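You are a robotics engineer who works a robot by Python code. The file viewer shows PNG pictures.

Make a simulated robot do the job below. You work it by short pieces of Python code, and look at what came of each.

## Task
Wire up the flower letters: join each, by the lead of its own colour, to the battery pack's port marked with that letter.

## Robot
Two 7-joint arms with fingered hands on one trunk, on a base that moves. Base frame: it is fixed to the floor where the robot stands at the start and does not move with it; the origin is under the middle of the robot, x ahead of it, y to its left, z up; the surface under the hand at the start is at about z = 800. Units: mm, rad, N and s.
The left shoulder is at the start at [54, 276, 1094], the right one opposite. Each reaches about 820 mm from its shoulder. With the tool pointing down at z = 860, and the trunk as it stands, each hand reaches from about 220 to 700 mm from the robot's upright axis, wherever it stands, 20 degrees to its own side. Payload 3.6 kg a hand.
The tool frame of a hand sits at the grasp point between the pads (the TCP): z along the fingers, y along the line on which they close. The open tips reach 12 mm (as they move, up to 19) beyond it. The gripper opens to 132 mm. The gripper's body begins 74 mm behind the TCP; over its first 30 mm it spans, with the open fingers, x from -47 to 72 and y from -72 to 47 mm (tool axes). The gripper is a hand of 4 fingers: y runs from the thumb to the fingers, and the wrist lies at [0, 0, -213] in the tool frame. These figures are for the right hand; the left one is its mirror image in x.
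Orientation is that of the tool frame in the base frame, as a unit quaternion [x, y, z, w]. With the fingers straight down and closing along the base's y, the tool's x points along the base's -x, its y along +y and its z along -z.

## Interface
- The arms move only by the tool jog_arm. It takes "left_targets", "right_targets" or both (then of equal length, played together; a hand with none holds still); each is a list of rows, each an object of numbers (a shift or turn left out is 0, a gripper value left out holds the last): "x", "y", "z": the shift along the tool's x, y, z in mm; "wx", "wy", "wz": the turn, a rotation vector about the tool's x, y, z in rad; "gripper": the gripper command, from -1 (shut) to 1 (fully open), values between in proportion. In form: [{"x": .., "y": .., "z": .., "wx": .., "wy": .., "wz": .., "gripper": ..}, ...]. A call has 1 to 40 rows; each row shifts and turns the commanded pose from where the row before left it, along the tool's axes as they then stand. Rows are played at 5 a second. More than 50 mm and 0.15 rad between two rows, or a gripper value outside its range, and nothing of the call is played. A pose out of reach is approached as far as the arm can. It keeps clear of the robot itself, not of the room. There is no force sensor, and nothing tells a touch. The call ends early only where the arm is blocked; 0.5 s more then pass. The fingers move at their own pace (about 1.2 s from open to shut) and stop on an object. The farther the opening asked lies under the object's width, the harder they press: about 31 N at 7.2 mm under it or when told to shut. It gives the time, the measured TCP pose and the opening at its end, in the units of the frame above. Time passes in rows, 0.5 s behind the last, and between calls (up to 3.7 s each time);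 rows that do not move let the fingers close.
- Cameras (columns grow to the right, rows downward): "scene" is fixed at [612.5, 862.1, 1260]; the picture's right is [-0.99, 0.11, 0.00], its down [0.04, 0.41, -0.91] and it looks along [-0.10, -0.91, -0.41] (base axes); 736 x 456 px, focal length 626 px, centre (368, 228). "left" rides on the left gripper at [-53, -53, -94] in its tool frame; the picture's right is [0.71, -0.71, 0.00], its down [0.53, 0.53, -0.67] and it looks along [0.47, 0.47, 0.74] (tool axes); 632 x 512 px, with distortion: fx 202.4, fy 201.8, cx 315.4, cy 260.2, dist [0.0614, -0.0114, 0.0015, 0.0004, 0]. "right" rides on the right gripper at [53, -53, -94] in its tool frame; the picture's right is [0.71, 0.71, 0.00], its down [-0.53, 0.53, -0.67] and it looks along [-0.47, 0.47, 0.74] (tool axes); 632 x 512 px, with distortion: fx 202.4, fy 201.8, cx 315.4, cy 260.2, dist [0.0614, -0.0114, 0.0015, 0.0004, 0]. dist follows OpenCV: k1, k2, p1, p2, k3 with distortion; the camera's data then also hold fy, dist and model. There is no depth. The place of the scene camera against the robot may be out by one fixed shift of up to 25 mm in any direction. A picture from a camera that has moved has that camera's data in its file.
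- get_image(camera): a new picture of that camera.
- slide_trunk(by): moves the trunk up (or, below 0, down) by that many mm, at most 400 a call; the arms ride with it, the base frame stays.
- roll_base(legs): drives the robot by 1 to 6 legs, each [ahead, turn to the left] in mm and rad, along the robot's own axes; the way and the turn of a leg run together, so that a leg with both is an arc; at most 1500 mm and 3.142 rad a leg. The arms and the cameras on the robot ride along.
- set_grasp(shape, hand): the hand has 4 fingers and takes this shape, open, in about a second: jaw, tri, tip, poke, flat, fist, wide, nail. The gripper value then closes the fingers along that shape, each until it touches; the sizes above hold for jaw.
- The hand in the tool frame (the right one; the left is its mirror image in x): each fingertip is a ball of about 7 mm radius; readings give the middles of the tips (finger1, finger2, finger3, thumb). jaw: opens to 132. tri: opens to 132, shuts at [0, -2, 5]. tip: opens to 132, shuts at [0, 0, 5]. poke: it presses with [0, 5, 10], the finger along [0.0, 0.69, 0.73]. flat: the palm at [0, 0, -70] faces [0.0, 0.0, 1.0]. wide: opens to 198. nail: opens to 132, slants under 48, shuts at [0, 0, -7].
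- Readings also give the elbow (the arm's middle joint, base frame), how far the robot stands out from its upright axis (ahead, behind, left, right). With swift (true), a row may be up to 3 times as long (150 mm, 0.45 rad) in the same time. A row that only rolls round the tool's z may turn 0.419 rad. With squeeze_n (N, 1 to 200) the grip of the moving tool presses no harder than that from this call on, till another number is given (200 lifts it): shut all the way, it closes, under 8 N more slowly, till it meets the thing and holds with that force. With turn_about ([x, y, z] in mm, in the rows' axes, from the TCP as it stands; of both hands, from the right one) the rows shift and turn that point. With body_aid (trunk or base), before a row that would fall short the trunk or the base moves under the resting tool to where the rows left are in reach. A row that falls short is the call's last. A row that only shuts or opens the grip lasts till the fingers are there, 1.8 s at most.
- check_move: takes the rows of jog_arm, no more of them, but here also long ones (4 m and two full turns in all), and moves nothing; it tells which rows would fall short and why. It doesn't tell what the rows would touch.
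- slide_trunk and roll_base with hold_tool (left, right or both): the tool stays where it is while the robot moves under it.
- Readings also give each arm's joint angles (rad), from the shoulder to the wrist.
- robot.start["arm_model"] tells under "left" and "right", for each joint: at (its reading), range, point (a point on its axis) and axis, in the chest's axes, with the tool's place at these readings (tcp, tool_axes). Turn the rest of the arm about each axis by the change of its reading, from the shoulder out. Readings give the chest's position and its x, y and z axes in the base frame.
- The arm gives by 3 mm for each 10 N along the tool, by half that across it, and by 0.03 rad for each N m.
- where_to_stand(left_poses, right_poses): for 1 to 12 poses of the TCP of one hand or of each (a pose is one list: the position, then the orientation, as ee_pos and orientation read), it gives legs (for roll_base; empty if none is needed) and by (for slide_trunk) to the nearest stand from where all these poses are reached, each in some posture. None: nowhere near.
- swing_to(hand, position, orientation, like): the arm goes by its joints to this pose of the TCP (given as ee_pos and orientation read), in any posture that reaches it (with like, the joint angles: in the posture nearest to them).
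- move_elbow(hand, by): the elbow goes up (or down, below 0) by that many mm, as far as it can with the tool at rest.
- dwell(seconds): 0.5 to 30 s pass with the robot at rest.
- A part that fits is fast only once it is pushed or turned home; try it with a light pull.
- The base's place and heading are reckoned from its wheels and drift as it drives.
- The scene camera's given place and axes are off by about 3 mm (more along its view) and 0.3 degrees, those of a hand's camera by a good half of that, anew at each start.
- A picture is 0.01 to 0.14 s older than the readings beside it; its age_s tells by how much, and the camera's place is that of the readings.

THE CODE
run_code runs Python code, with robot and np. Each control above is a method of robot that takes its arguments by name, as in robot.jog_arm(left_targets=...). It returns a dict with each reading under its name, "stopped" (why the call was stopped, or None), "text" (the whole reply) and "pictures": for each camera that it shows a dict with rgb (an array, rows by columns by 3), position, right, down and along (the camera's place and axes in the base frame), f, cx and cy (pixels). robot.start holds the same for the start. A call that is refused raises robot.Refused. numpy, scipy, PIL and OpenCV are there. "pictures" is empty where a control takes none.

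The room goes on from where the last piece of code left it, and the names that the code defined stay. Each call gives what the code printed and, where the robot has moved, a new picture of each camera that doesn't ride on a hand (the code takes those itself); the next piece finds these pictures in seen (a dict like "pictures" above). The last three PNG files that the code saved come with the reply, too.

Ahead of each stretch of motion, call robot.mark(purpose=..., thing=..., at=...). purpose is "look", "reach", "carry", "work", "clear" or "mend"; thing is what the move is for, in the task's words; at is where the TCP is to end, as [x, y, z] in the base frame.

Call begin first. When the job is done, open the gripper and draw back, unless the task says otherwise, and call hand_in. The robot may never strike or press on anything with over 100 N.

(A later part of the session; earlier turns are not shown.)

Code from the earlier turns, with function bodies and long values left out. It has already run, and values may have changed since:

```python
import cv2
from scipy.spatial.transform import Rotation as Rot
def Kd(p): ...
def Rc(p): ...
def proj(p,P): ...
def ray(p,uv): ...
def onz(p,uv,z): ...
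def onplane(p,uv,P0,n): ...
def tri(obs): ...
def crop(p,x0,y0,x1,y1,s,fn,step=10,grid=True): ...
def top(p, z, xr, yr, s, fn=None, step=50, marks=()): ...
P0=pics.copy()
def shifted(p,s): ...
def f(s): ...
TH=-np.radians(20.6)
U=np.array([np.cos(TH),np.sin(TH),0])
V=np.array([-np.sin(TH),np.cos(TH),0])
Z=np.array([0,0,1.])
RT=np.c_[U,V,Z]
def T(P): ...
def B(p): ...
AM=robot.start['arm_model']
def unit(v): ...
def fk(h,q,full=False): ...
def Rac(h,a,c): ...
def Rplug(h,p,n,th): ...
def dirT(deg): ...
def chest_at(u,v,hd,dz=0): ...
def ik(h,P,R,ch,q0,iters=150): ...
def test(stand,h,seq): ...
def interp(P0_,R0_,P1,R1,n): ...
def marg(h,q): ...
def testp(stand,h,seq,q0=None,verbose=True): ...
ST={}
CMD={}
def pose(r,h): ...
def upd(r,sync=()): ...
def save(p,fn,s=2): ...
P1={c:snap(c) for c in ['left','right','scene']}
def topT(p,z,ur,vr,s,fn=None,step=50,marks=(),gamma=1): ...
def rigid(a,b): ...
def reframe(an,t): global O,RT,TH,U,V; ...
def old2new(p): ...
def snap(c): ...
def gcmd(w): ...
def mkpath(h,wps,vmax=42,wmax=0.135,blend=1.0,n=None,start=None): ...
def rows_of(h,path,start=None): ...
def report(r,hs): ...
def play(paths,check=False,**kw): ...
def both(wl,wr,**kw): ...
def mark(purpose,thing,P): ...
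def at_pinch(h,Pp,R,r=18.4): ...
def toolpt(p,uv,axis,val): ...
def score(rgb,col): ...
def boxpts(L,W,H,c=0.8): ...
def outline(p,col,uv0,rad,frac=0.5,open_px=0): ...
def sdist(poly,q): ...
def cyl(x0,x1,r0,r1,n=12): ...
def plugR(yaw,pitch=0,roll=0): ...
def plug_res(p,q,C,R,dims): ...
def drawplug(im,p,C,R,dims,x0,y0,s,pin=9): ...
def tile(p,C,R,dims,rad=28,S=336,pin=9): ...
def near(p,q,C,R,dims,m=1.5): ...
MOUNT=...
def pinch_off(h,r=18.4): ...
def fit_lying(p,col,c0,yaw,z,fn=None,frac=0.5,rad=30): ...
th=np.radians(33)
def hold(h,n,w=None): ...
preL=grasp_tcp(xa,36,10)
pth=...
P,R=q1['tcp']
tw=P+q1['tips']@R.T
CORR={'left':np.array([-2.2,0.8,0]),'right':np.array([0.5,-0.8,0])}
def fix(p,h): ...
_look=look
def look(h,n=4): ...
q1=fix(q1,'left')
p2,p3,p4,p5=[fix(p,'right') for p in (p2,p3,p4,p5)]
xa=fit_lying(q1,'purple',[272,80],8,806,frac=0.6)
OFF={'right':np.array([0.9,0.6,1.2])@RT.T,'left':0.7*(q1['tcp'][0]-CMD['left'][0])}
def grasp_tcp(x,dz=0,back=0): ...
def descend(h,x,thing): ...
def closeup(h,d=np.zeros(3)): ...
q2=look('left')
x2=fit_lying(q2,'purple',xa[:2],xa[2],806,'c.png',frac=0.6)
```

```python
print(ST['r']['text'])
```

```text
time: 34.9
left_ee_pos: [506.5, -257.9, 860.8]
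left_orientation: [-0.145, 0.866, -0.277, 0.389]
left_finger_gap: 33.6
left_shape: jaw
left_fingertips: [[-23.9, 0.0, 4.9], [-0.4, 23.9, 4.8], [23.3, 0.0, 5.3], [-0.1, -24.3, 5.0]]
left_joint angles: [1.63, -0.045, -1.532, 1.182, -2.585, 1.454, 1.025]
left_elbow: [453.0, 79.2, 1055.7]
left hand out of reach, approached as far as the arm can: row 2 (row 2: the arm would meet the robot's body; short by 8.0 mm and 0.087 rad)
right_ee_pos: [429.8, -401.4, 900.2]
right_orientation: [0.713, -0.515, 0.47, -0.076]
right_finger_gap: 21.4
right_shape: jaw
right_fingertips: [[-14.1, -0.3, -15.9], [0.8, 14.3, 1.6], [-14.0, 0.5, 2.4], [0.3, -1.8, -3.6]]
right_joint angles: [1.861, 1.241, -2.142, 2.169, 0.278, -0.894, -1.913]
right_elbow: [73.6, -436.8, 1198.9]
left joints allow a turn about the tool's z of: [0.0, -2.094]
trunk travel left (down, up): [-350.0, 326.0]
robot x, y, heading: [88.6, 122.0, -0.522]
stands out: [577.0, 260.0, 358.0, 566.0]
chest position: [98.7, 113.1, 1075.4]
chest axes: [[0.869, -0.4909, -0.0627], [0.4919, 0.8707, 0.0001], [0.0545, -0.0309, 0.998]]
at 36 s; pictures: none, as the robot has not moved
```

```python
CMD['left']=((q1['tcp'][0]+q2['tcp'][0])/2,Rot.from_matrix([q1['tcp'][1],q2['tcp'][1]]).mean().as_matrix()); OFF['left']=np.zeros(3)
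_play=play
def play(paths,check=False,force=False,**kw):
    if check: return _play(paths,check=True)
    n=max(len(p) for p in paths.values())
    if not force:
        pp={h:list(p)+[p[-1]]*(n-len(p)) for h,p in paths.items()}
        c=robot.check_move(**{h+'_targets':rows_of(h,p)[:40] for h,p in pp.items()})
        if 'every row is in reach' not in c['text']:
            print('NOT PLAYED:',c['text']); raise RuntimeError('short')
    r=_play(paths,**kw)
    if 'out of reach' in r['text'] or 'short by' in r['text']:
        print([l for l in r['text'].split('\n') if 'reach' in l or 'short' in l]); raise RuntimeError('fell short')
    return r
Rl=Rplug('left',dirT(10),Z,th); Pl=grasp_tcp(xa,3)
Rr2=Rplug('right',dirT(8),Z,np.radians(42))
Pr2=B([230,-90,905])
play({'left':[CMD['left']+(34,)]*5+mkpath('left',[(Pl+Z*14,Rl,34),(Pl,Rl,34,10)],vmax=20),'right':mkpath('right',[(Pr2,Rr2)])},check=True)
```

```text
11 rows: left hand would fall short: row 7, 8, 9 (row 7: the arm would meet the robot's body; short by 9.0 mm and 0.087 rad; the last pose is in reach with the trunk moved by -350.0 mm; with body_aid the robot looks for a place from which the rows are in reach)
left fingertips at the last pose, as now bent (base frame): [[531.0, -253.0, 836.0], [512.0, -249.0, 808.0], [506.0, -283.0, 808.0], [524.0, -286.0, 836.0]]
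right fingertips at the last pose, as now bent (base frame): [[404.0, -398.0, 910.0], [412.0, -420.0, 898.0], [417.0, -401.0, 898.0], [418.0, -410.0, 910.0]]
at 38 s; pictures: scene
```

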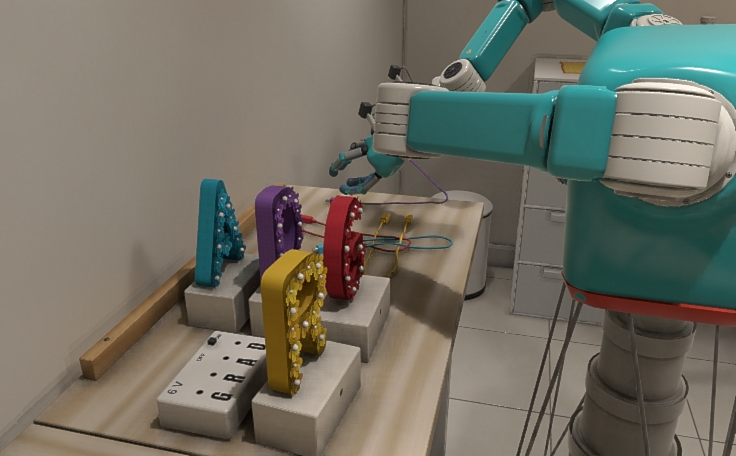

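```python
def chk(h,wps,**kw):
    c=robot.check_move(**{h+'_targets':rows_of(h,mkpath(h,wps,**kw))[:40]}); return c['text'].split('\n')[0][:330]
P,R=CMD['left']
for name,d in (('down',-Z*35),('-v',-V*40),('-v80',-V*80),('+u',U*40),('-u',-U*40),('up -v',Z*100-V*60)):
    print(name,chk('left',[(P+d,R)],vmax=10))
for yaw in (-5,0,3,7):
    for t in (33,40):
        print(yaw,t,chk('left',[(grasp_tcp(xa,0),Rplug('left',dirT(yaw),Z,np.radians(t)))],vmax=10,wmax=0.04))
```

```text
down every row is in reach
-v left hand would fall short: row 2, 3, 4, 5, 6 (row 2: the arm would meet the robot's body; short by 5.0 mm and 0.0 rad; the last pose is in reach with the trunk moved by -350.0 mm; with body_aid the robot looks for a place from which the rows are in reach)
-v80 left hand would fall short: row 2, 3, 4, 5, 6, 7, 8, 9 (row 2: the arm would meet the robot's body; short by 8.0 mm and 0.0 rad; no clear posture reaches the last pose from here; it does with the tool turned by [-0.262, 0.122, -0.436] rad about the base axes; with body_aid the robot looks for a place from which the rows are in r
+u every row is in reach
-u every row is in reach
up -v left hand would fall short: row 2, 3, 4, 5, 6, 7, 8, 9, 10, 11, 12, 13 (row 2: the arm would meet the robot's body; short by 8.0 mm and 0.0 rad; no clear posture reaches the last pose from here; it does with the tool turned by [-0.122, 0.07, -0.227] rad about the base axes; with body_aid the robot looks for a place from which th
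-5 33 left hand would fall short: row 3 (row 3: the arm would meet the robot's body; short by 10.0 mm and 0.0 rad; the last pose is in reach with the trunk moved by -50.0 mm; with body_aid the robot looks for a place from which the rows are in reach)
-5 40 left hand would fall short: row 3, 4, 5 (row 3: the arm would meet the robot's body; short by 8.0 mm and 0.017 rad; the last pose is in reach with the trunk moved by -50.0 mm; with body_aid the robot looks for a place from which the rows are in reach)
0 33 left hand would fall short: row 2, 3, 4, 5 (row 2: the arm would meet the robot's body; short by 6.0 mm and 0.017 rad; the last pose is in reach with the trunk moved by -300.0 mm; with body_aid the robot looks for a place from which the rows are in reach)
0 40 left hand would fall short: row 2, 3, 4, 5 (row 2: the arm would meet the robot's body; short by 6.0 mm and 0.017 rad; the last pose is in reach with the trunk moved by -300.0 mm; with body_aid the robot looks for a place from which the rows are in reach)
3 33 left hand would fall short: row 2, 3, 4, 5 (row 2: the arm would meet the robot's body; short by 7.0 mm and 0.017 rad; the last pose is in reach with the trunk moved by -350.0 mm; with body_aid the robot looks for a place from which the rows are in reach)
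3 40 left hand would fall short: row 2, 3, 4, 5, 6 (row 2: the arm would meet the robot's body; short by 5.0 mm and 0.017 rad; the last pose is in reach with the trunk moved by -300.0 mm; with body_aid the robot looks for a place from which the rows are in reach)
7 33 left hand would fall short: row 2, 3, 4, 5, 6, 7 (row 2: the arm would meet the robot's body; short by 5.0 mm and 0.017 rad; the last pose is in reach with the trunk moved by -350.0 mm; with body_aid the robot looks for a place from which the rows are in reach)
7 40 left hand would fall short: row 2, 3, 4, 5, 6, 7 (row 2: the arm would meet the robot's body; short by 5.0 mm and 0.035 rad; the last pose is in reach with the trunk moved by -350.0 mm; with body_aid the robot looks for a place from which the rows are in reach)
at 41 s; pictures: scene
```

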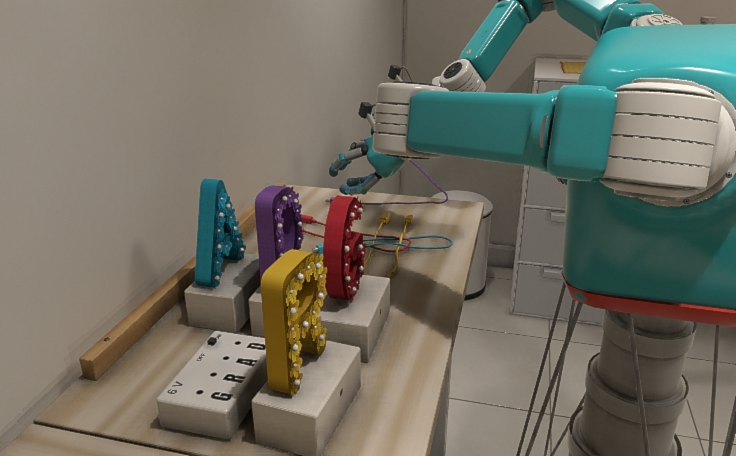

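```python
for h in AM: AM[h]['range'][1][0]=-0.04
def stand_now():
    x,y,hd=ST['r']['robot x, y, heading']; t=T([x,y,0]); return (t[0],t[1],np.degrees(hd-TH))
print(stand_now())
qL=ST['r']['left_joint angles']; qR=ST['r']['right_joint angles']
su,sv,_=stand_now()
def short(stand,h,seq,q0):
    o=testp(stand,h,seq,q0,verbose=False); print(' ',h,' '.join(f"{n}:{'X%d'%ep if ep>2 else '%.2f@%d'%m}" for n,ep,m in o))
for hd in (-20,-16,-8,0,6):
    stand=(su,sv,hd); print(hd)
    short(stand,'left',[('Pa',(264,79,823),Rplug('left',dirT(8),Z,th)),('T2',(215,312,823),Rplug('left',dirT(35),Z,th)),('R2',(300,226,823),Rplug('left',dirT(-11),Z,th)),('mid',(232,400,1050),Rplug('left',dirT(0),Z,1.4)),('pack45',(240,620,865),Rplug('left',-Z,dirT(45),th)),('pack90',(232,715,865),Rplug('left',-Z,dirT(90),th)),('Dtop',(235,480,970),Rac('left',-Z,V)),('Dout',(235,420,970),Rac('left',-Z,V)),('Atop',(365,482,945),Rac('left',-Z,V)),('Aout',(345,325,945),Rac('left',-Z,V))],qL)
    short(stand,'right',[('T1',(228,278,823),Rplug('right',dirT(36),Z,th)),('Dsock25',(165,410,850),Rplug('right',dirT(25),Z,th)),('Dsock15',(165,400,850),Rplug('right',dirT(15),Z,th)),('Asock',(290,325,850),Rplug('right',dirT(15),Z,th))],qR)
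```

```text
(np.float64(-275.70553979567876), np.float64(283.63244925347124), np.float64(-8.080133462003445))
-20
  left Pa:0.04@2 T2:0.35@6 R2:0.25@5 mid:0.50@6 pack45:0.54@6 pack90:0.60@2 Dtop:0.45@6 Dout:0.52@6 Atop:0.54@6 Aout:0.56@6
  right T1:0.29@2 Dsock25:X53 Dsock15:X86 Asock:X7
-16
  left Pa:X31 T2:0.32@2 R2:0.26@5 mid:0.52@6 pack45:0.51@6 pack90:0.71@2 Dtop:0.49@6 Dout:0.55@6 Atop:0.54@6 Aout:0.55@6
  right T1:0.37@2 Dsock25:X16 Dsock15:X51 Asock:0.08@2
-8
  left Pa:X139 T2:0.21@2 R2:0.29@5 mid:0.56@6 pack45:0.45@6 pack90:0.78@6 Dtop:0.55@6 Dout:0.59@6 Atop:0.52@6 Aout:0.50@6
  right T1:0.53@2 Dsock25:0.09@2 Dsock15:0.03@2 Asock:0.25@2
0
  left Pa:X229 T2:0.09@2 R2:0.24@2 mid:0.57@6 pack45:0.37@6 pack90:0.72@6 Dtop:0.58@6 Dout:0.60@6 Atop:0.44@6 Aout:X11
  right T1:0.54@4 Dsock25:0.21@2 Dsock15:0.15@2 Asock:0.41@2
6
  left Pa:X286 T2:0.00@2 R2:0.13@2 mid:0.56@6 pack45:0.26@6 pack90:0.65@6 Dtop:0.59@6 Dout:0.59@6 Atop:X18 Aout:X35
  right T1:0.43@4 Dsock25:0.30@2 Dsock15:0.23@2 Asock:0.53@2
at 41 s; pictures: none, as the robot has not moved
```

```python
mark('reach','purple lead',CMD['left'][0])
r=upd(robot.roll_base(legs=[[0,-0.27]],hold_tool='both')); print(r['text']); print(stand_now()); report(r,['left','right'])
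q3=look('left'); p6=look('right')
print(T(q3['tcp'][0]),T(p6['tcp'][0]))
x3=fit_lying(q3,'purple',xa[:2],xa[2],806,'c.png',frac=0.6); print(x3)
print(fit_lying(q3,'red',[308,226],-12,806),fit_lying(q2,'red',[308,226],-12,806))
save(q3,'a.png')
```

```text
time: 44.4
left_ee_pos: [503.1, -258.3, 859.8]
left_orientation: [-0.14, 0.867, -0.279, 0.387]
left_finger_gap: 33.6
left_shape: jaw
left_fingertips: [[-23.9, 0.0, 4.9], [-0.4, 23.9, 4.8], [23.3, 0.0, 5.3], [-0.1, -24.3, 5.0]]
left_joint angles: [1.564, 0.248, -1.545, 1.494, -2.567, 1.674, 1.189]
left_elbow: [517.7, 40.5, 1055.7]
right_ee_pos: [426.6, -400.7, 900.6]
right_orientation: [0.71, -0.517, 0.472, -0.074]
right_finger_gap: 21.4
right_shape: jaw
right_fingertips: [[-14.1, -0.3, -15.9], [0.8, 14.3, 1.6], [-14.0, 0.5, 2.4], [0.3, -1.8, -3.6]]
right_joint angles: [1.869, 0.887, -2.046, 1.876, 0.365, -0.703, -1.983]
right_elbow: [41.1, -380.3, 1191.0]
trunk travel left (down, up): [-351.0, 324.0]
robot x, y, heading: [95.2, 132.7, -0.785]
stands out: [623.0, 260.0, 346.0, 473.0]
chest position: [105.1, 122.9, 1074.9]
chest axes: [[0.7029, -0.7085, -0.063], [0.7099, 0.7043, 0.0], [0.0444, -0.0447, 0.998]]
(np.float64(-273.55727924655116), np.float64(296.0193365385426), np.float64(-23.148923473944098))
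left tcp [250.5  84.7 859.8] err [-3.6 -0.8 -0.9] rot [ 0.  1. -1.] gap 33.6 q [ 1.56  0.25 -1.54  1.49 -2.57  1.67  1.19] el [ 153.  368. 1056.]
right tcp [232.4 -75.9 900.6] err [-2.6 -0.9  0.6] rot [-1. -2. -8.] gap 21.4 q [ 1.87  0.89 -2.05  1.88  0.36 -0.7  -1.98] el [-133. -200. 1191.]
[249.   83.9 860.6] [231.9 -75.8 900.6]
[272.5  74.9  11.2]
[308.4 217.6 -11.3] [308.2 222.9 -10.8]
at 46 s; pictures: scene, c.png, a.png
```

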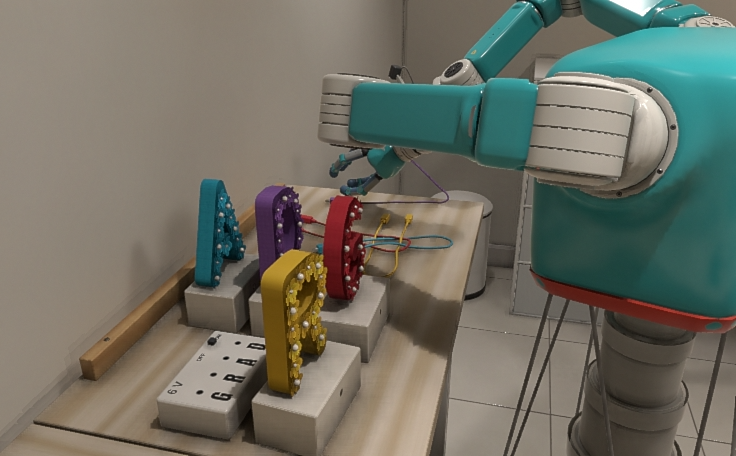

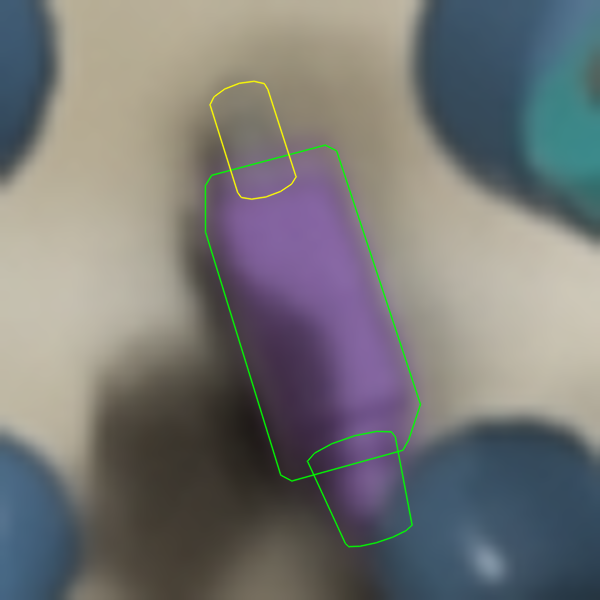

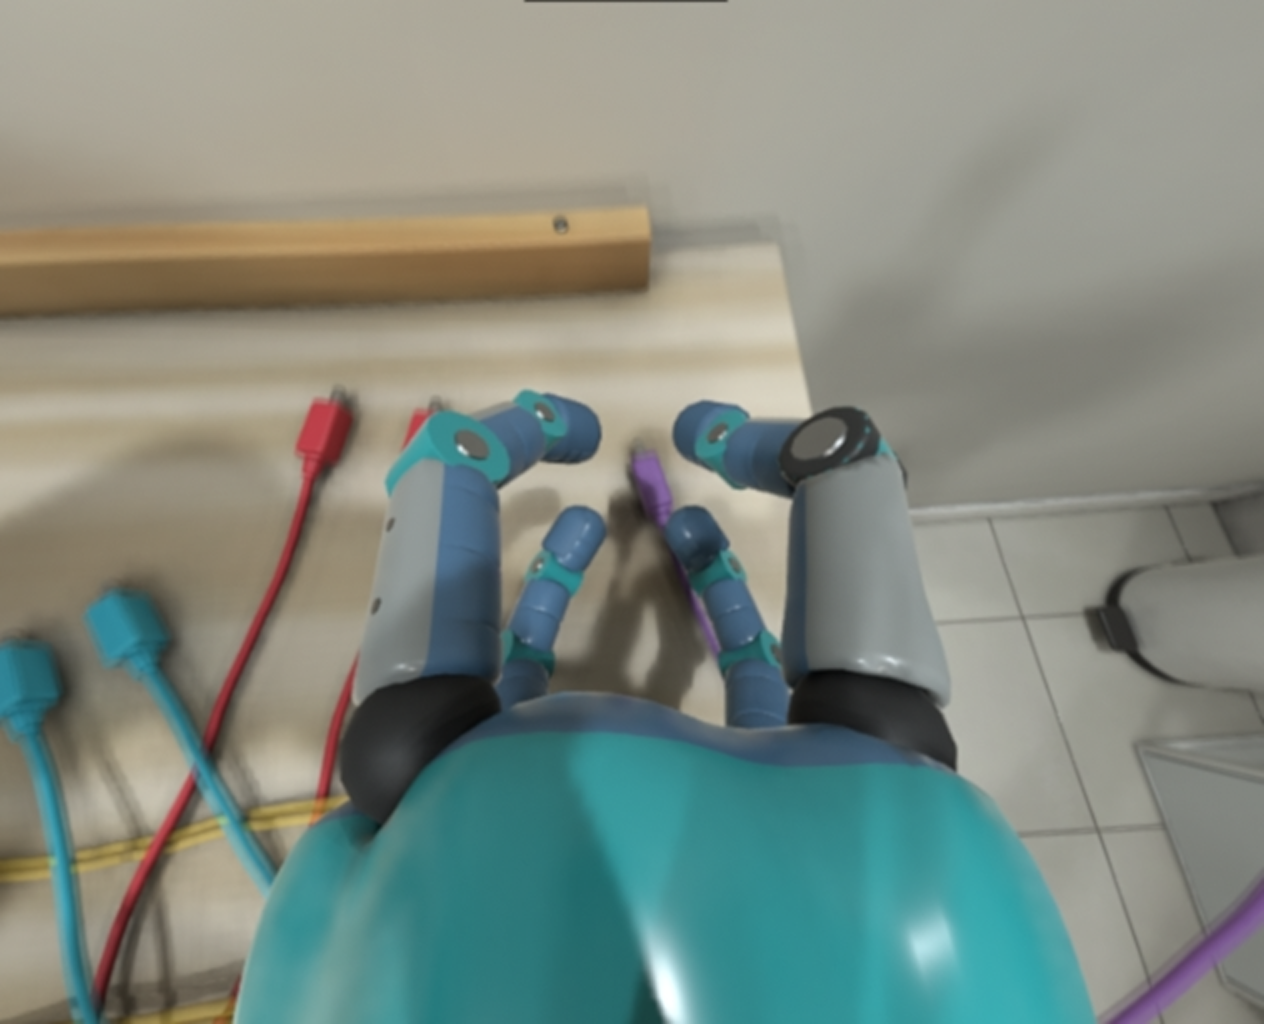

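```python
def look(h,n=4):
    ps=[snap(h)]
    for _ in range(14):
        q=snap(h)
        a=cv2.GaussianBlur(q['rgb'][...,1].astype(np.float32),(0,0),1.5); b=cv2.GaussianBlur(ps[0]['rgb'][...,1].astype(np.float32),(0,0),1.5)
        d=np.abs(a*b.mean()/a.mean()-b)
        if np.percentile(d,99.5)>7: ps=[q]
        else: ps.append(q)
        if len(ps)>=n: break
    p=ps[-1]; p['n']=len(ps)
    p['rgb']=np.mean([q['rgb'] for q in ps],0).round().astype(np.uint8)
    if h=='scene': return p
    P,R=p['tcp']; m,M=MOUNT[h]
    Rcam=Rot.from_matrix(Rc(p).T@M).as_matrix(); Pc=p['position']-Rcam@m
    if np.linalg.norm(Pc-P)<2.5: Rm=Rot.from_matrix([R,Rcam]).mean().as_matrix(); Pm=(P+(p['position']-Rm@m))/2
    else: Rm,Pm=Rcam,Pc
    p['tcp']=(Pm,Rm); p['position']=Pm+Rm@m; p['right'],p['down'],p['along']=M@Rm.T; p['cmd']=CMD[h]
    return fix(p,h)
q3=look('left'); p6=look('right'); print(q3['n'],p6['n'])
print(T(q3['tcp'][0]),T(p6['tcp'][0]),T(CMD['left'][0]),T(CMD['right'][0]))
x3=fit_lying(q3,'purple',xa[:2],xa[2],806,'c.png',frac=0.6); print(x3)
print(fit_lying(q3,'red',[308,222],-12,806))
```

```text
4 4
[250.3  84.8 859.8] [231.6 -75.7 900.9] [254.1  85.5 860.7] [235. -75. 900.]
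[270.3  75.7   9.6]
[306.6 217.9 -10.6]
at 50 s; pictures: c.png
```

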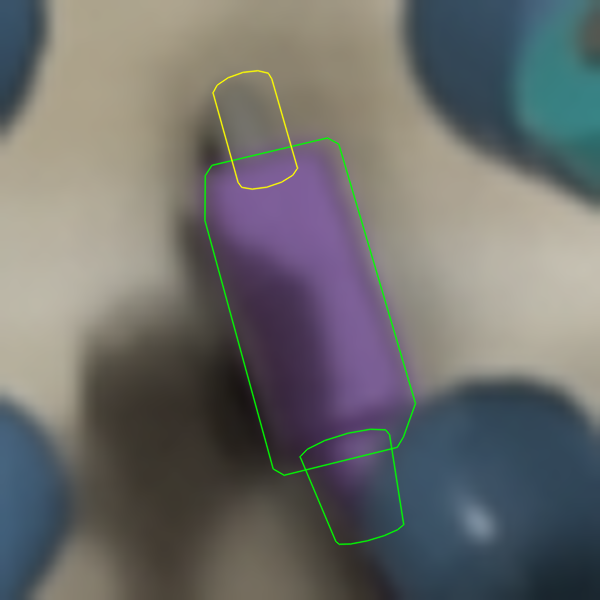

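```python
OFF['left']=(q3['tcp'][0]-CMD['left'][0])*[1,1,0.3]
x3[2]=9
r=descend('left',x3,'purple lead')
q4=look('left'); crop(q4,250,190,380,330,8,'b.png',10)
x4=fit_lying(q4,'purple',x3[:2],x3[2],806,'c.png',frac=0.6); print(x4,T(q4['tcp'][0]),T(grasp_tcp(x4,3)),q4['tips'])
```

```text
left tcp [262.4  73.7 825.7] err [-3.7 -1.5 -0.8] rot [ 1.  4. -3.] gap 33.6 q [ 1.59  0.04 -1.64  1.1  -2.42  1.65  1.29] el [ 113.  315. 1046.]
[270.2  75.3  14.5] [261.8  73.8 825.8] [262.4  73.3 826.3] [[-23.9   0.    4.9]
 [ -0.4  23.9   4.8]
 [ 23.3   0.    5.3]
 [ -0.1 -24.3   5. ]]
at 52 s; pictures: scene, b.png, c.png
```

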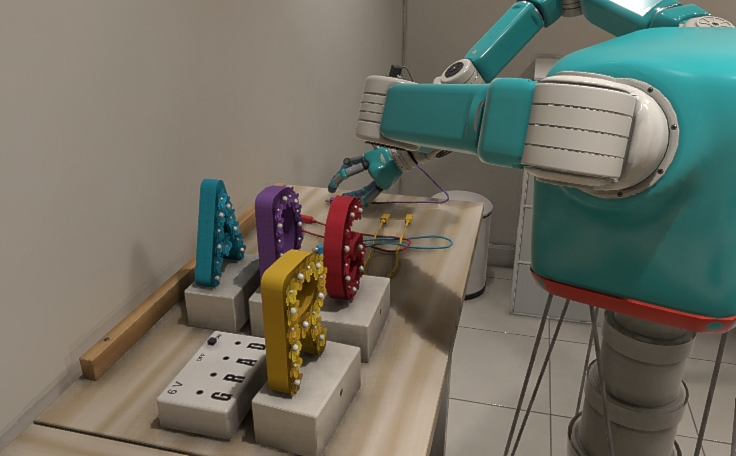

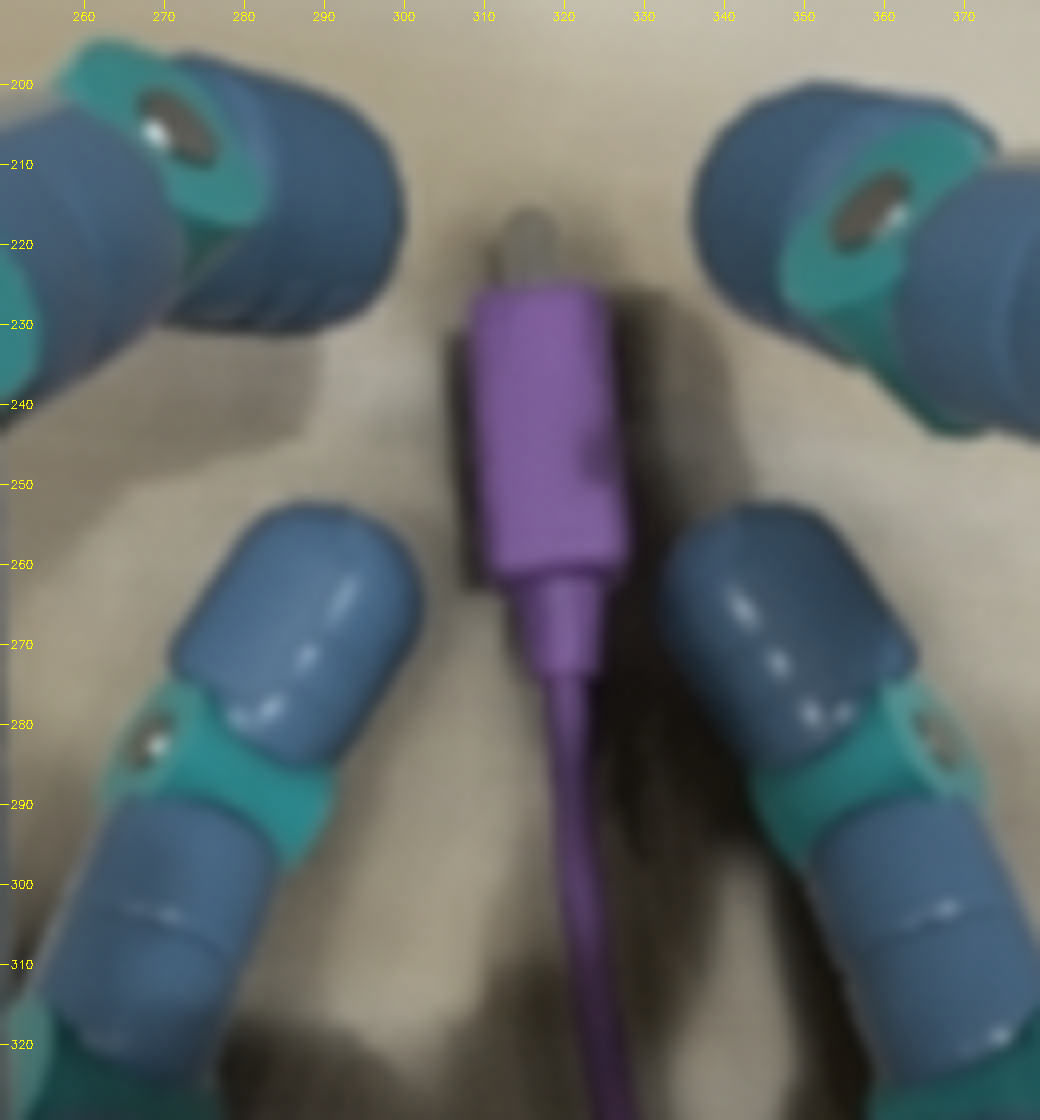

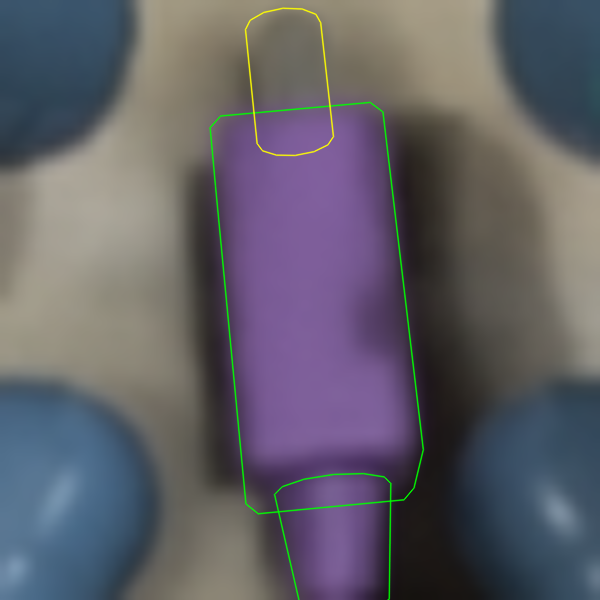

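```python
P,R=CMD['left']; R2=Rplug('left',dirT(12),Z,th); P2=P+dirT(12)*1.5-dirT(102)*0.6+Z*0.4
pth=[(P2-Z*0.5,R2,34),(P2-Z*1.7,R2,30),(P2-Z*2.8,R2,26),(P2-Z*3,R2,26),(P2-Z*3,R2,0),(P2-Z*3,R2,0)]
mark('reach','purple lead',P2-Z*3)
r=play({'left':pth}); print(r['left_fingertips']); gposeL=pose(r,'left')
mark('carry','purple lead',P2+Z*35)
r=play({'left':mkpath('left',[(P2+Z*35+V*5,R2)],vmax=14)}); print(r['left_fingertips'])
q5=look('left'); crop(q5,250,190,380,330,8,'b.png',10)
s=look('scene',8); crop(s,310,125,410,215,10,'a.png',10)
```

```text
left tcp [262.2  74.3 823.3] err [-5.6 -0.5 -0.6] rot [ 1.  1. -5.] gap 24.0 q [ 1.58  0.   -1.64  1.03 -2.41  1.67  1.29] el [ 106.  309. 1039.]
[[-1.6, -0.7, -4.0], [-0.1, 13.3, 3.5], [15.1, 0.6, 1.4], [-0.5, -6.4, -1.1]]
left tcp [265.1  79.2 861.4] err [-2.7 -0.6 -0.5] rot [ 1.  1. -5.] gap 24.0 q [ 1.64  0.07 -1.6   1.13 -2.38  1.72  1.27] el [ 116.  319. 1065.]
[[-1.6, -0.7, -4.0], [-0.1, 13.3, 3.5], [15.1, 0.6, 1.4], [-0.5, -6.4, -1.1]]
at 63 s; pictures: scene, b.png, a.png
```

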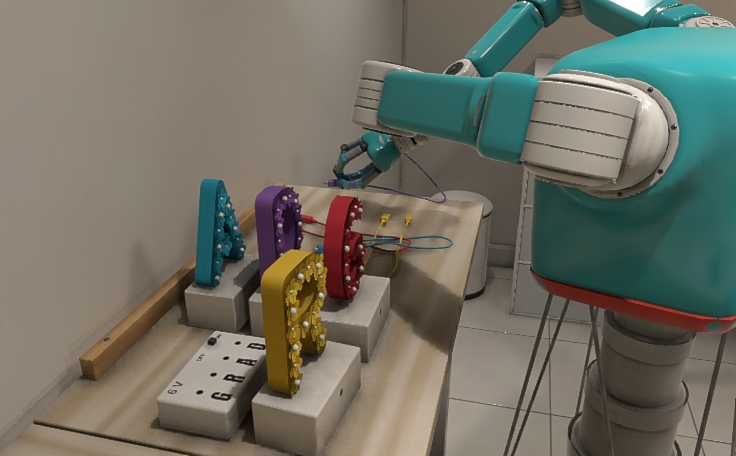

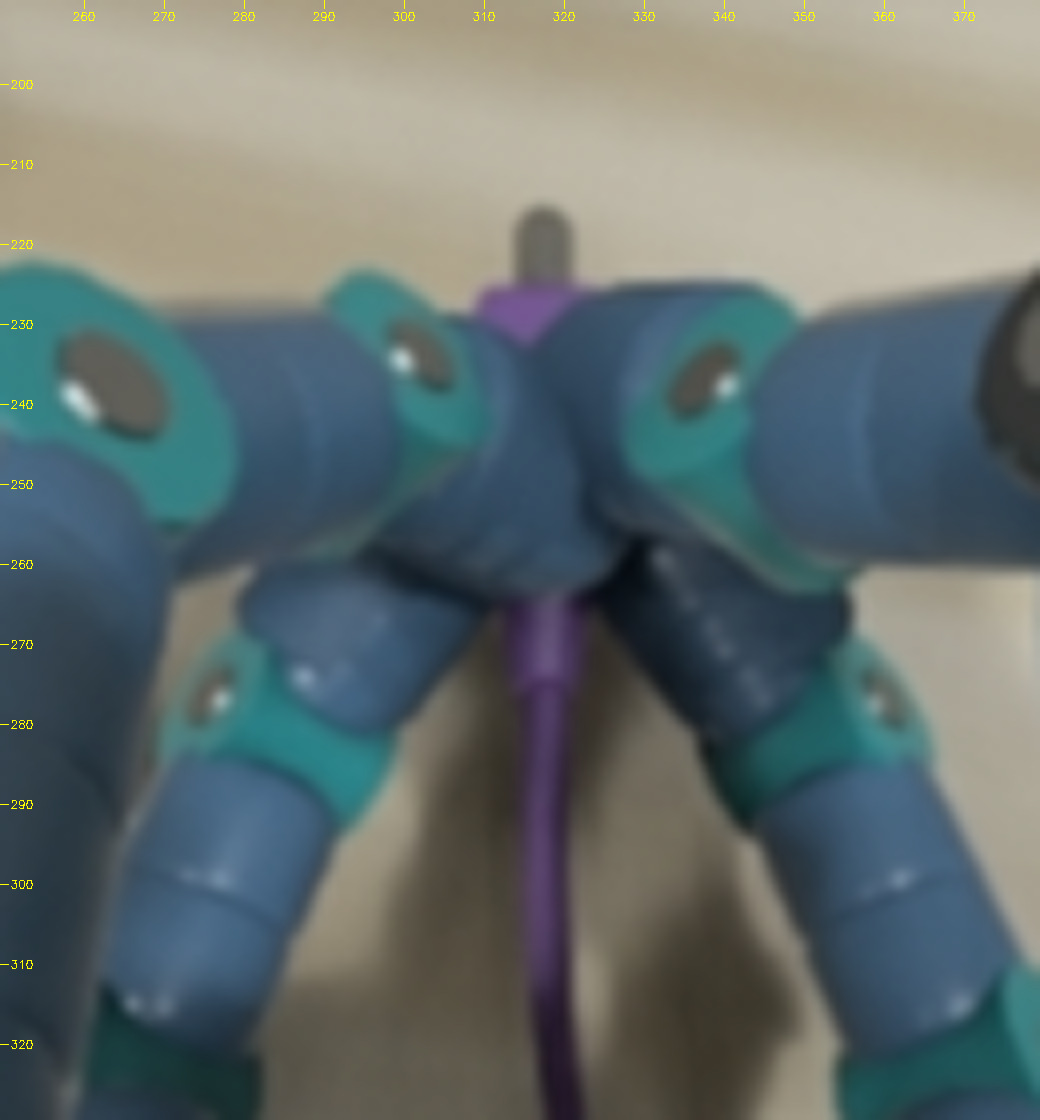

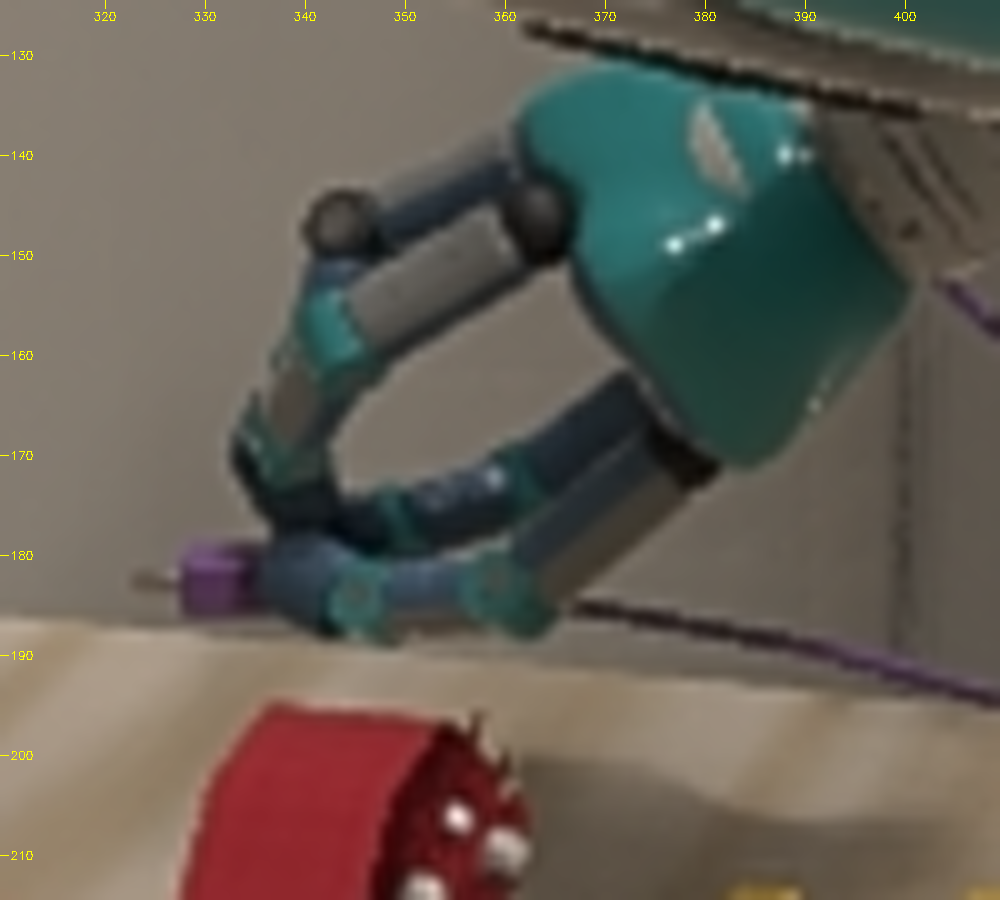

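```python
q5=look('left'); p7=look('right')
save(q5,'a.png'); save(p7,'b.png')
print(T(q5['tcp'][0]),T(p7['tcp'][0]))
```

```text
[265.2  79.  861.3] [231.3 -75.8 901. ]
at 66 s; pictures: a.png, b.png
```

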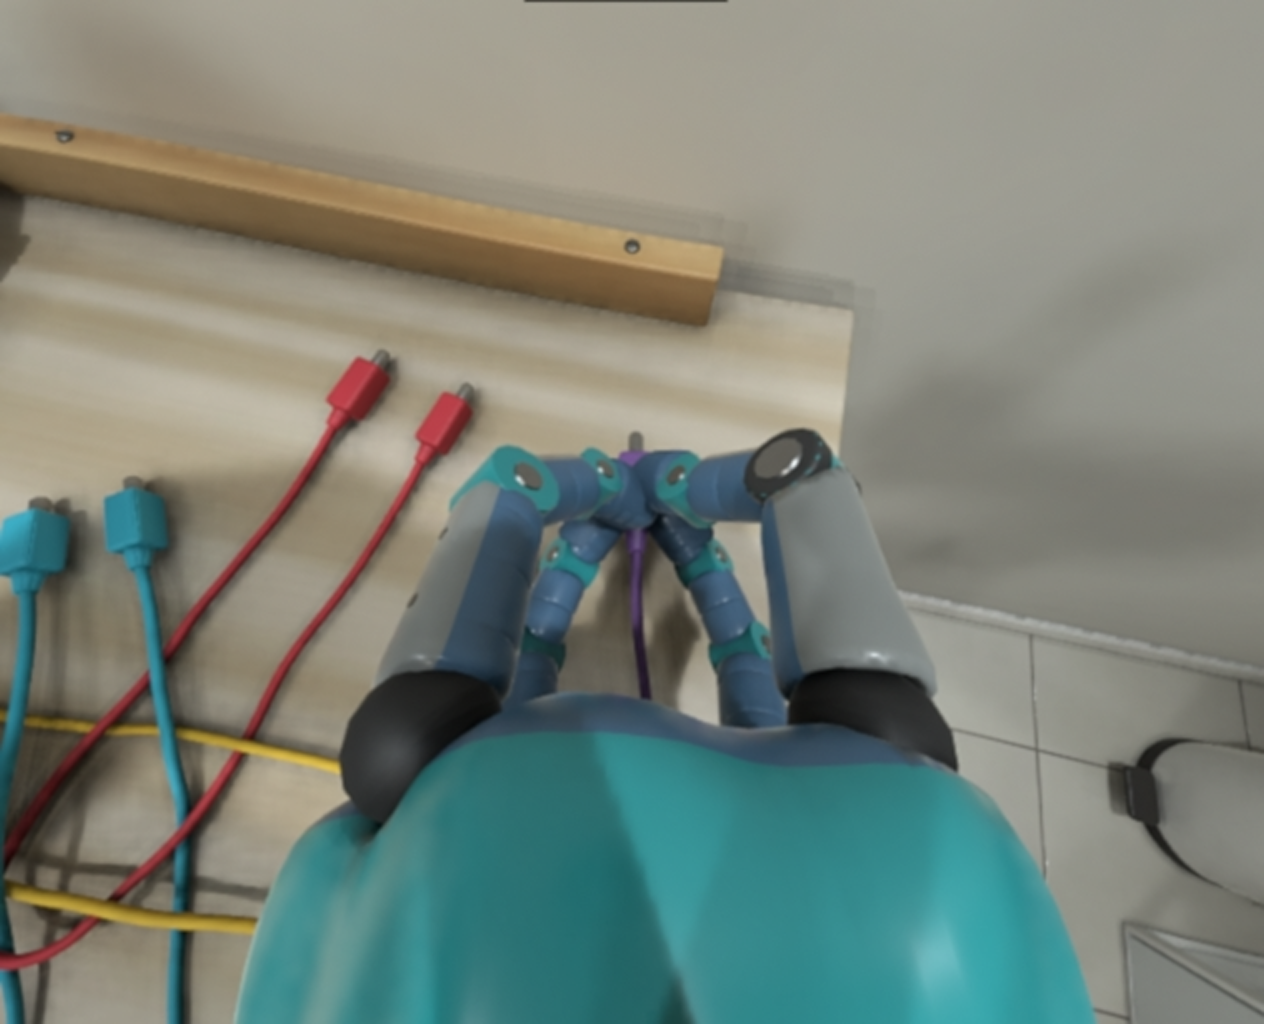

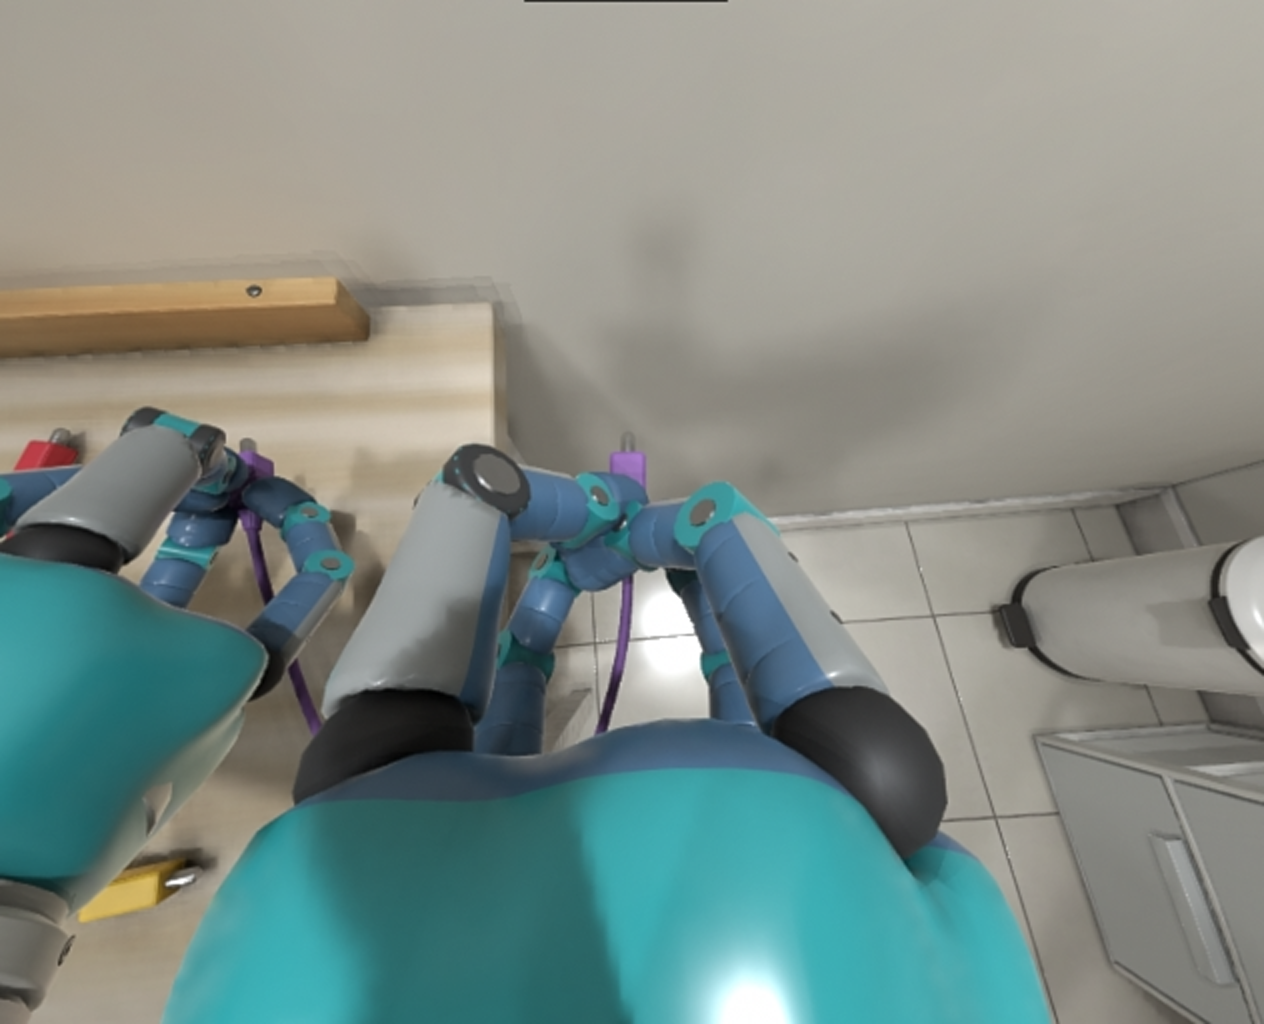

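```python
crop(p7,100,205,160,285,12,'a.png',5)
for a,b in (((317.5,216.5),(123.3,220.5)),((317.8,274.7),(126.5,266))):
    X,e=tri([(q5,a),(p7,b)]); P,R=q5['tcp']; print(T(X),e,[(X-P)@d for d in (dirT(12),dirT(102),Z)])
```

```text
[291.4  85.2 847.3] [array([-0.3,  1.2]), array([-0.2, -1. ])] [np.float64(26.999209066964852), np.float64(0.6101725284909764), np.float64(-13.946675822851148)]
[250.4  76.9 847.2] [array([-0.8,  2.2]), array([ 0.3, -1.8])] [np.float64(-14.838990173085646), np.float64(0.9763788670918062), np.float64(-14.064016478285225)]
at 66 s; pictures: a.png
```

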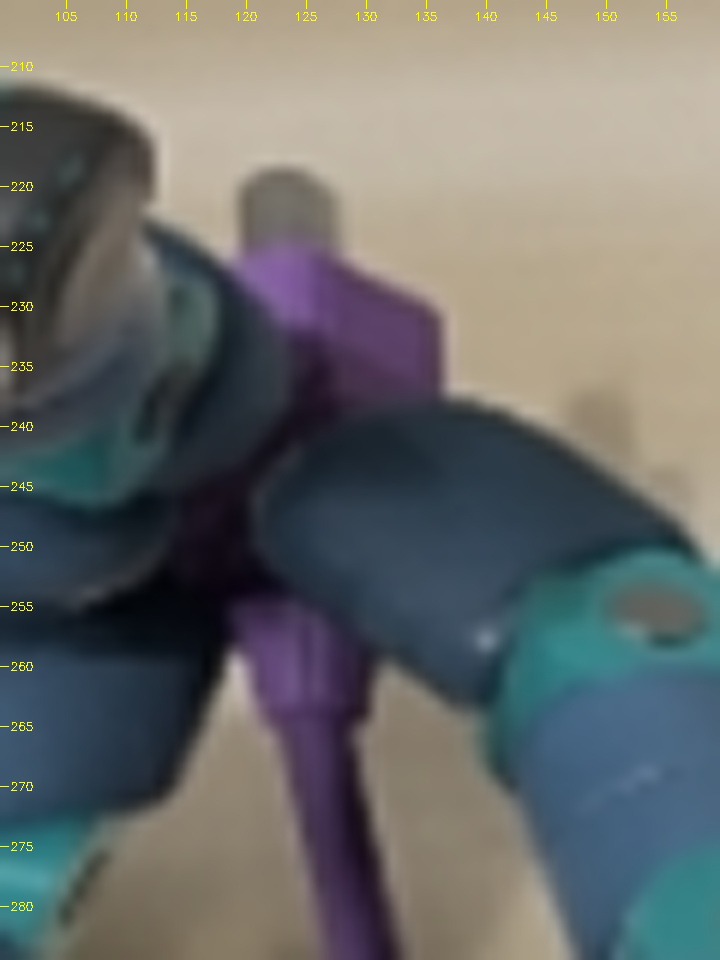

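```python
L0=old2new(P0['left']); R0=old2new(P0['right'])
crop(L0,20,230,180,345,6,'a.png',10); crop(P1['right'],470,260,632,385,6,'b.png',10)
s=look('scene',8); crop(s,150,320,280,440,8,'c.png',10)
for a,b in (((45,314),(550,363)),((116,249),(506,317))):
    X,e=tri([(L0,a),(P1['right'],b)]); print(T(X),e)
```

```text
[ 55.8 930.9 933.2] [array([-0.4,  0.6]), array([-0.5, -0.4])]
[ 66.4 879.  801.4] [array([-0.6,  4.1]), array([-3.8, -1.4])]
at 69 s; pictures: a.png, b.png, c.png
```

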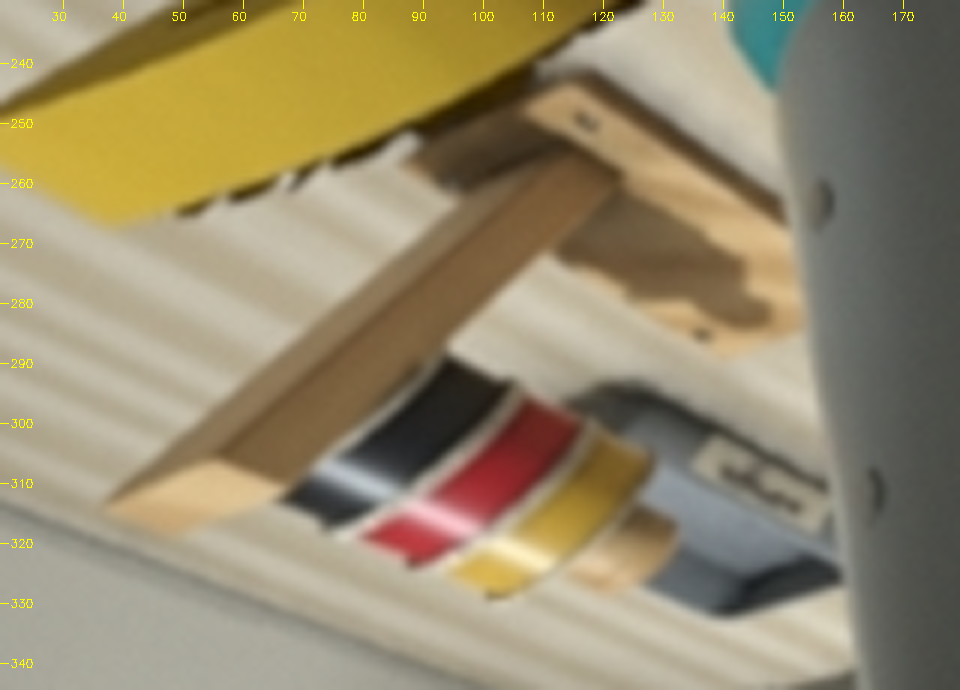

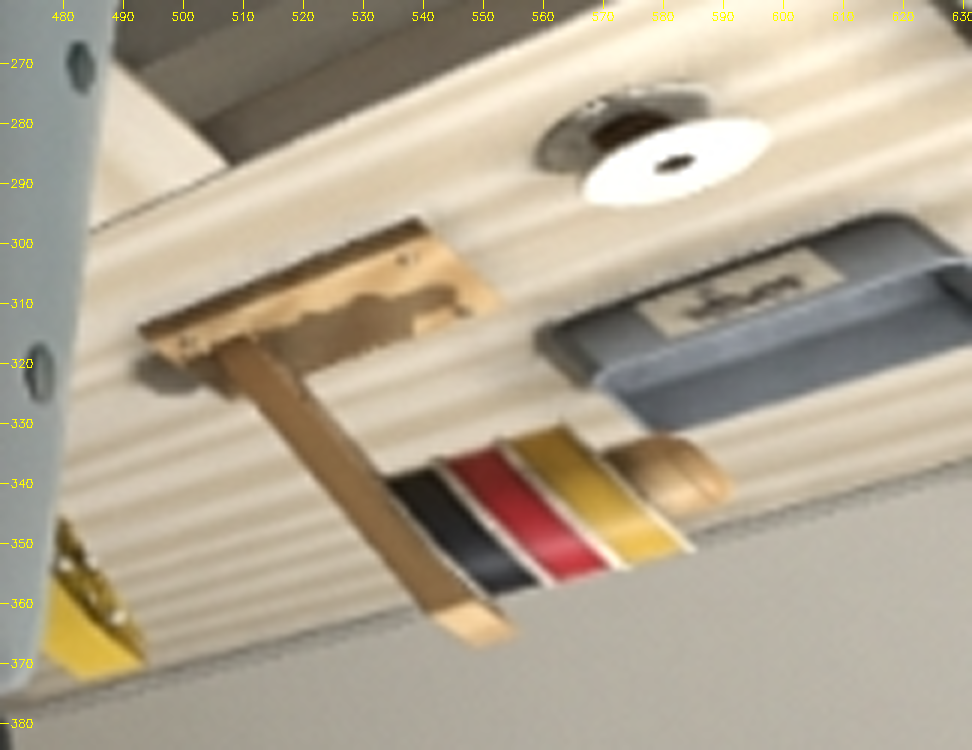

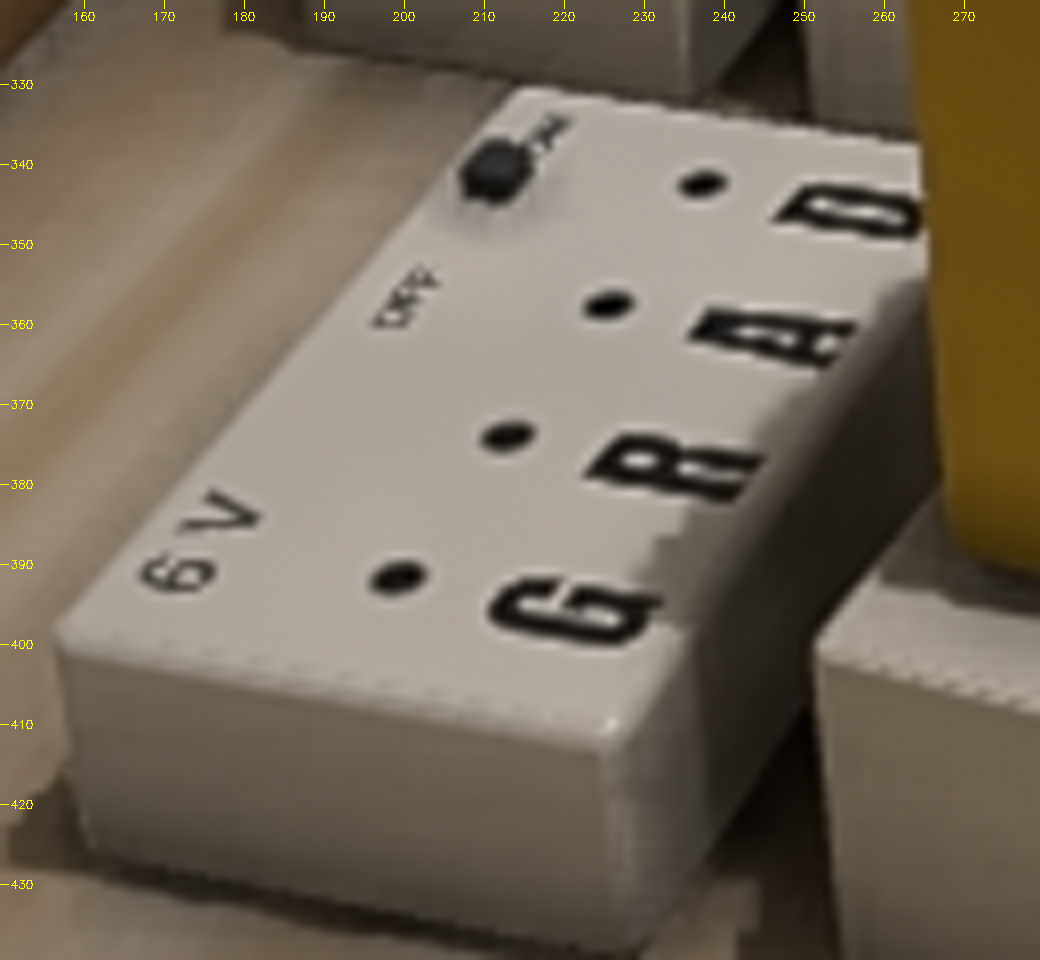

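```python
PL=Rplug('left',dirT(12),Z,th).T@np.c_[dirT(12),dirT(102),Z]; PR=Rplug('right',dirT(0),Z,th).T@np.c_[U,V,Z]
AX={'left':PL,'right':PR}            # plug axes (pin, side, up) in the tool frame
TIP={'left':PL@np.array([28,0.3,-15]),'right':PR@np.array([29.5,0,-15])}
OFF['left']=q5['tcp'][0]-CMD['left'][0]; OFF['right']=p7['tcp'][0]-CMD['right'][0]; print(OFF)
Rl=Rplug('left',dirT(-5),Z,np.radians(62)); Rr_=Rplug('right',dirT(-15),Z,np.radians(45))
Pl=B([215,135,1075]); Pr=B([205,-25,1060])
mark('carry','purple lead',Pl)
r=play(both([(Pl,Rl)],[(Pr,Rr_)],vmax=35))
rel={h:CMD[h] for h in CMD}; b0=ST['r']['robot x, y, heading']
def ride(b0,b1):
    M=Rot.from_euler('z',b1[2]-b0[2]).as_matrix()
    for h in CMD:
        P,R=CMD[h]; CMD[h]=(M@(P+OFF[h]-[b0[0],b0[1],0])+[b1[0],b1[1],0],M@R); OFF[h]=np.zeros(3)
mark('carry','purple lead',B([240,270,1075]))
r=upd(robot.roll_base(legs=[[0,0.31]])); ride(b0,r['robot x, y, heading']); report(r,CMD); print(stand_now())
```

```text
{'right': array([-3.7,  0.6,  1. ]), 'left': array([-2.7,  0.2, -0.7])}
left tcp [ 212.2  136.  1072.7] err [-2.8  1.  -2.3] rot [-5.  1. -4.] gap 24.0 q [ 1.95  0.56 -1.22  1.52 -1.69  1.77  0.87] el [ 154.  425. 1215.]
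right tcp [ 202.3  -25.6 1061.7] err [-2.7 -0.6  1.7] rot [-5. -6. -4.] gap 21.4 q [ 2.42  0.84 -2.1   1.85  1.43 -0.77 -2.46] el [-172. -123. 1325.]
left tcp [ 236.8  272.6 1075. ] err [-4.4  3.3  0.7] rot [-4.  2.  7.] gap 24.0 q [ 1.95  0.56 -1.21  1.52 -1.69  1.77  0.87] el [ 101.  533. 1215.]
right tcp [ 275.6  114.9 1061. ] err [-1.6  1.9  0. ] rot [-2. -6.  2.] gap 21.4 q [ 2.42  0.84 -2.09  1.85  1.44 -0.78 -2.47] el [ -51.  -88. 1323.]
(np.float64(-270.7842744436706), np.float64(282.9105439029411), np.float64(-6.24666851758481))
at 74 s; pictures: scene
```

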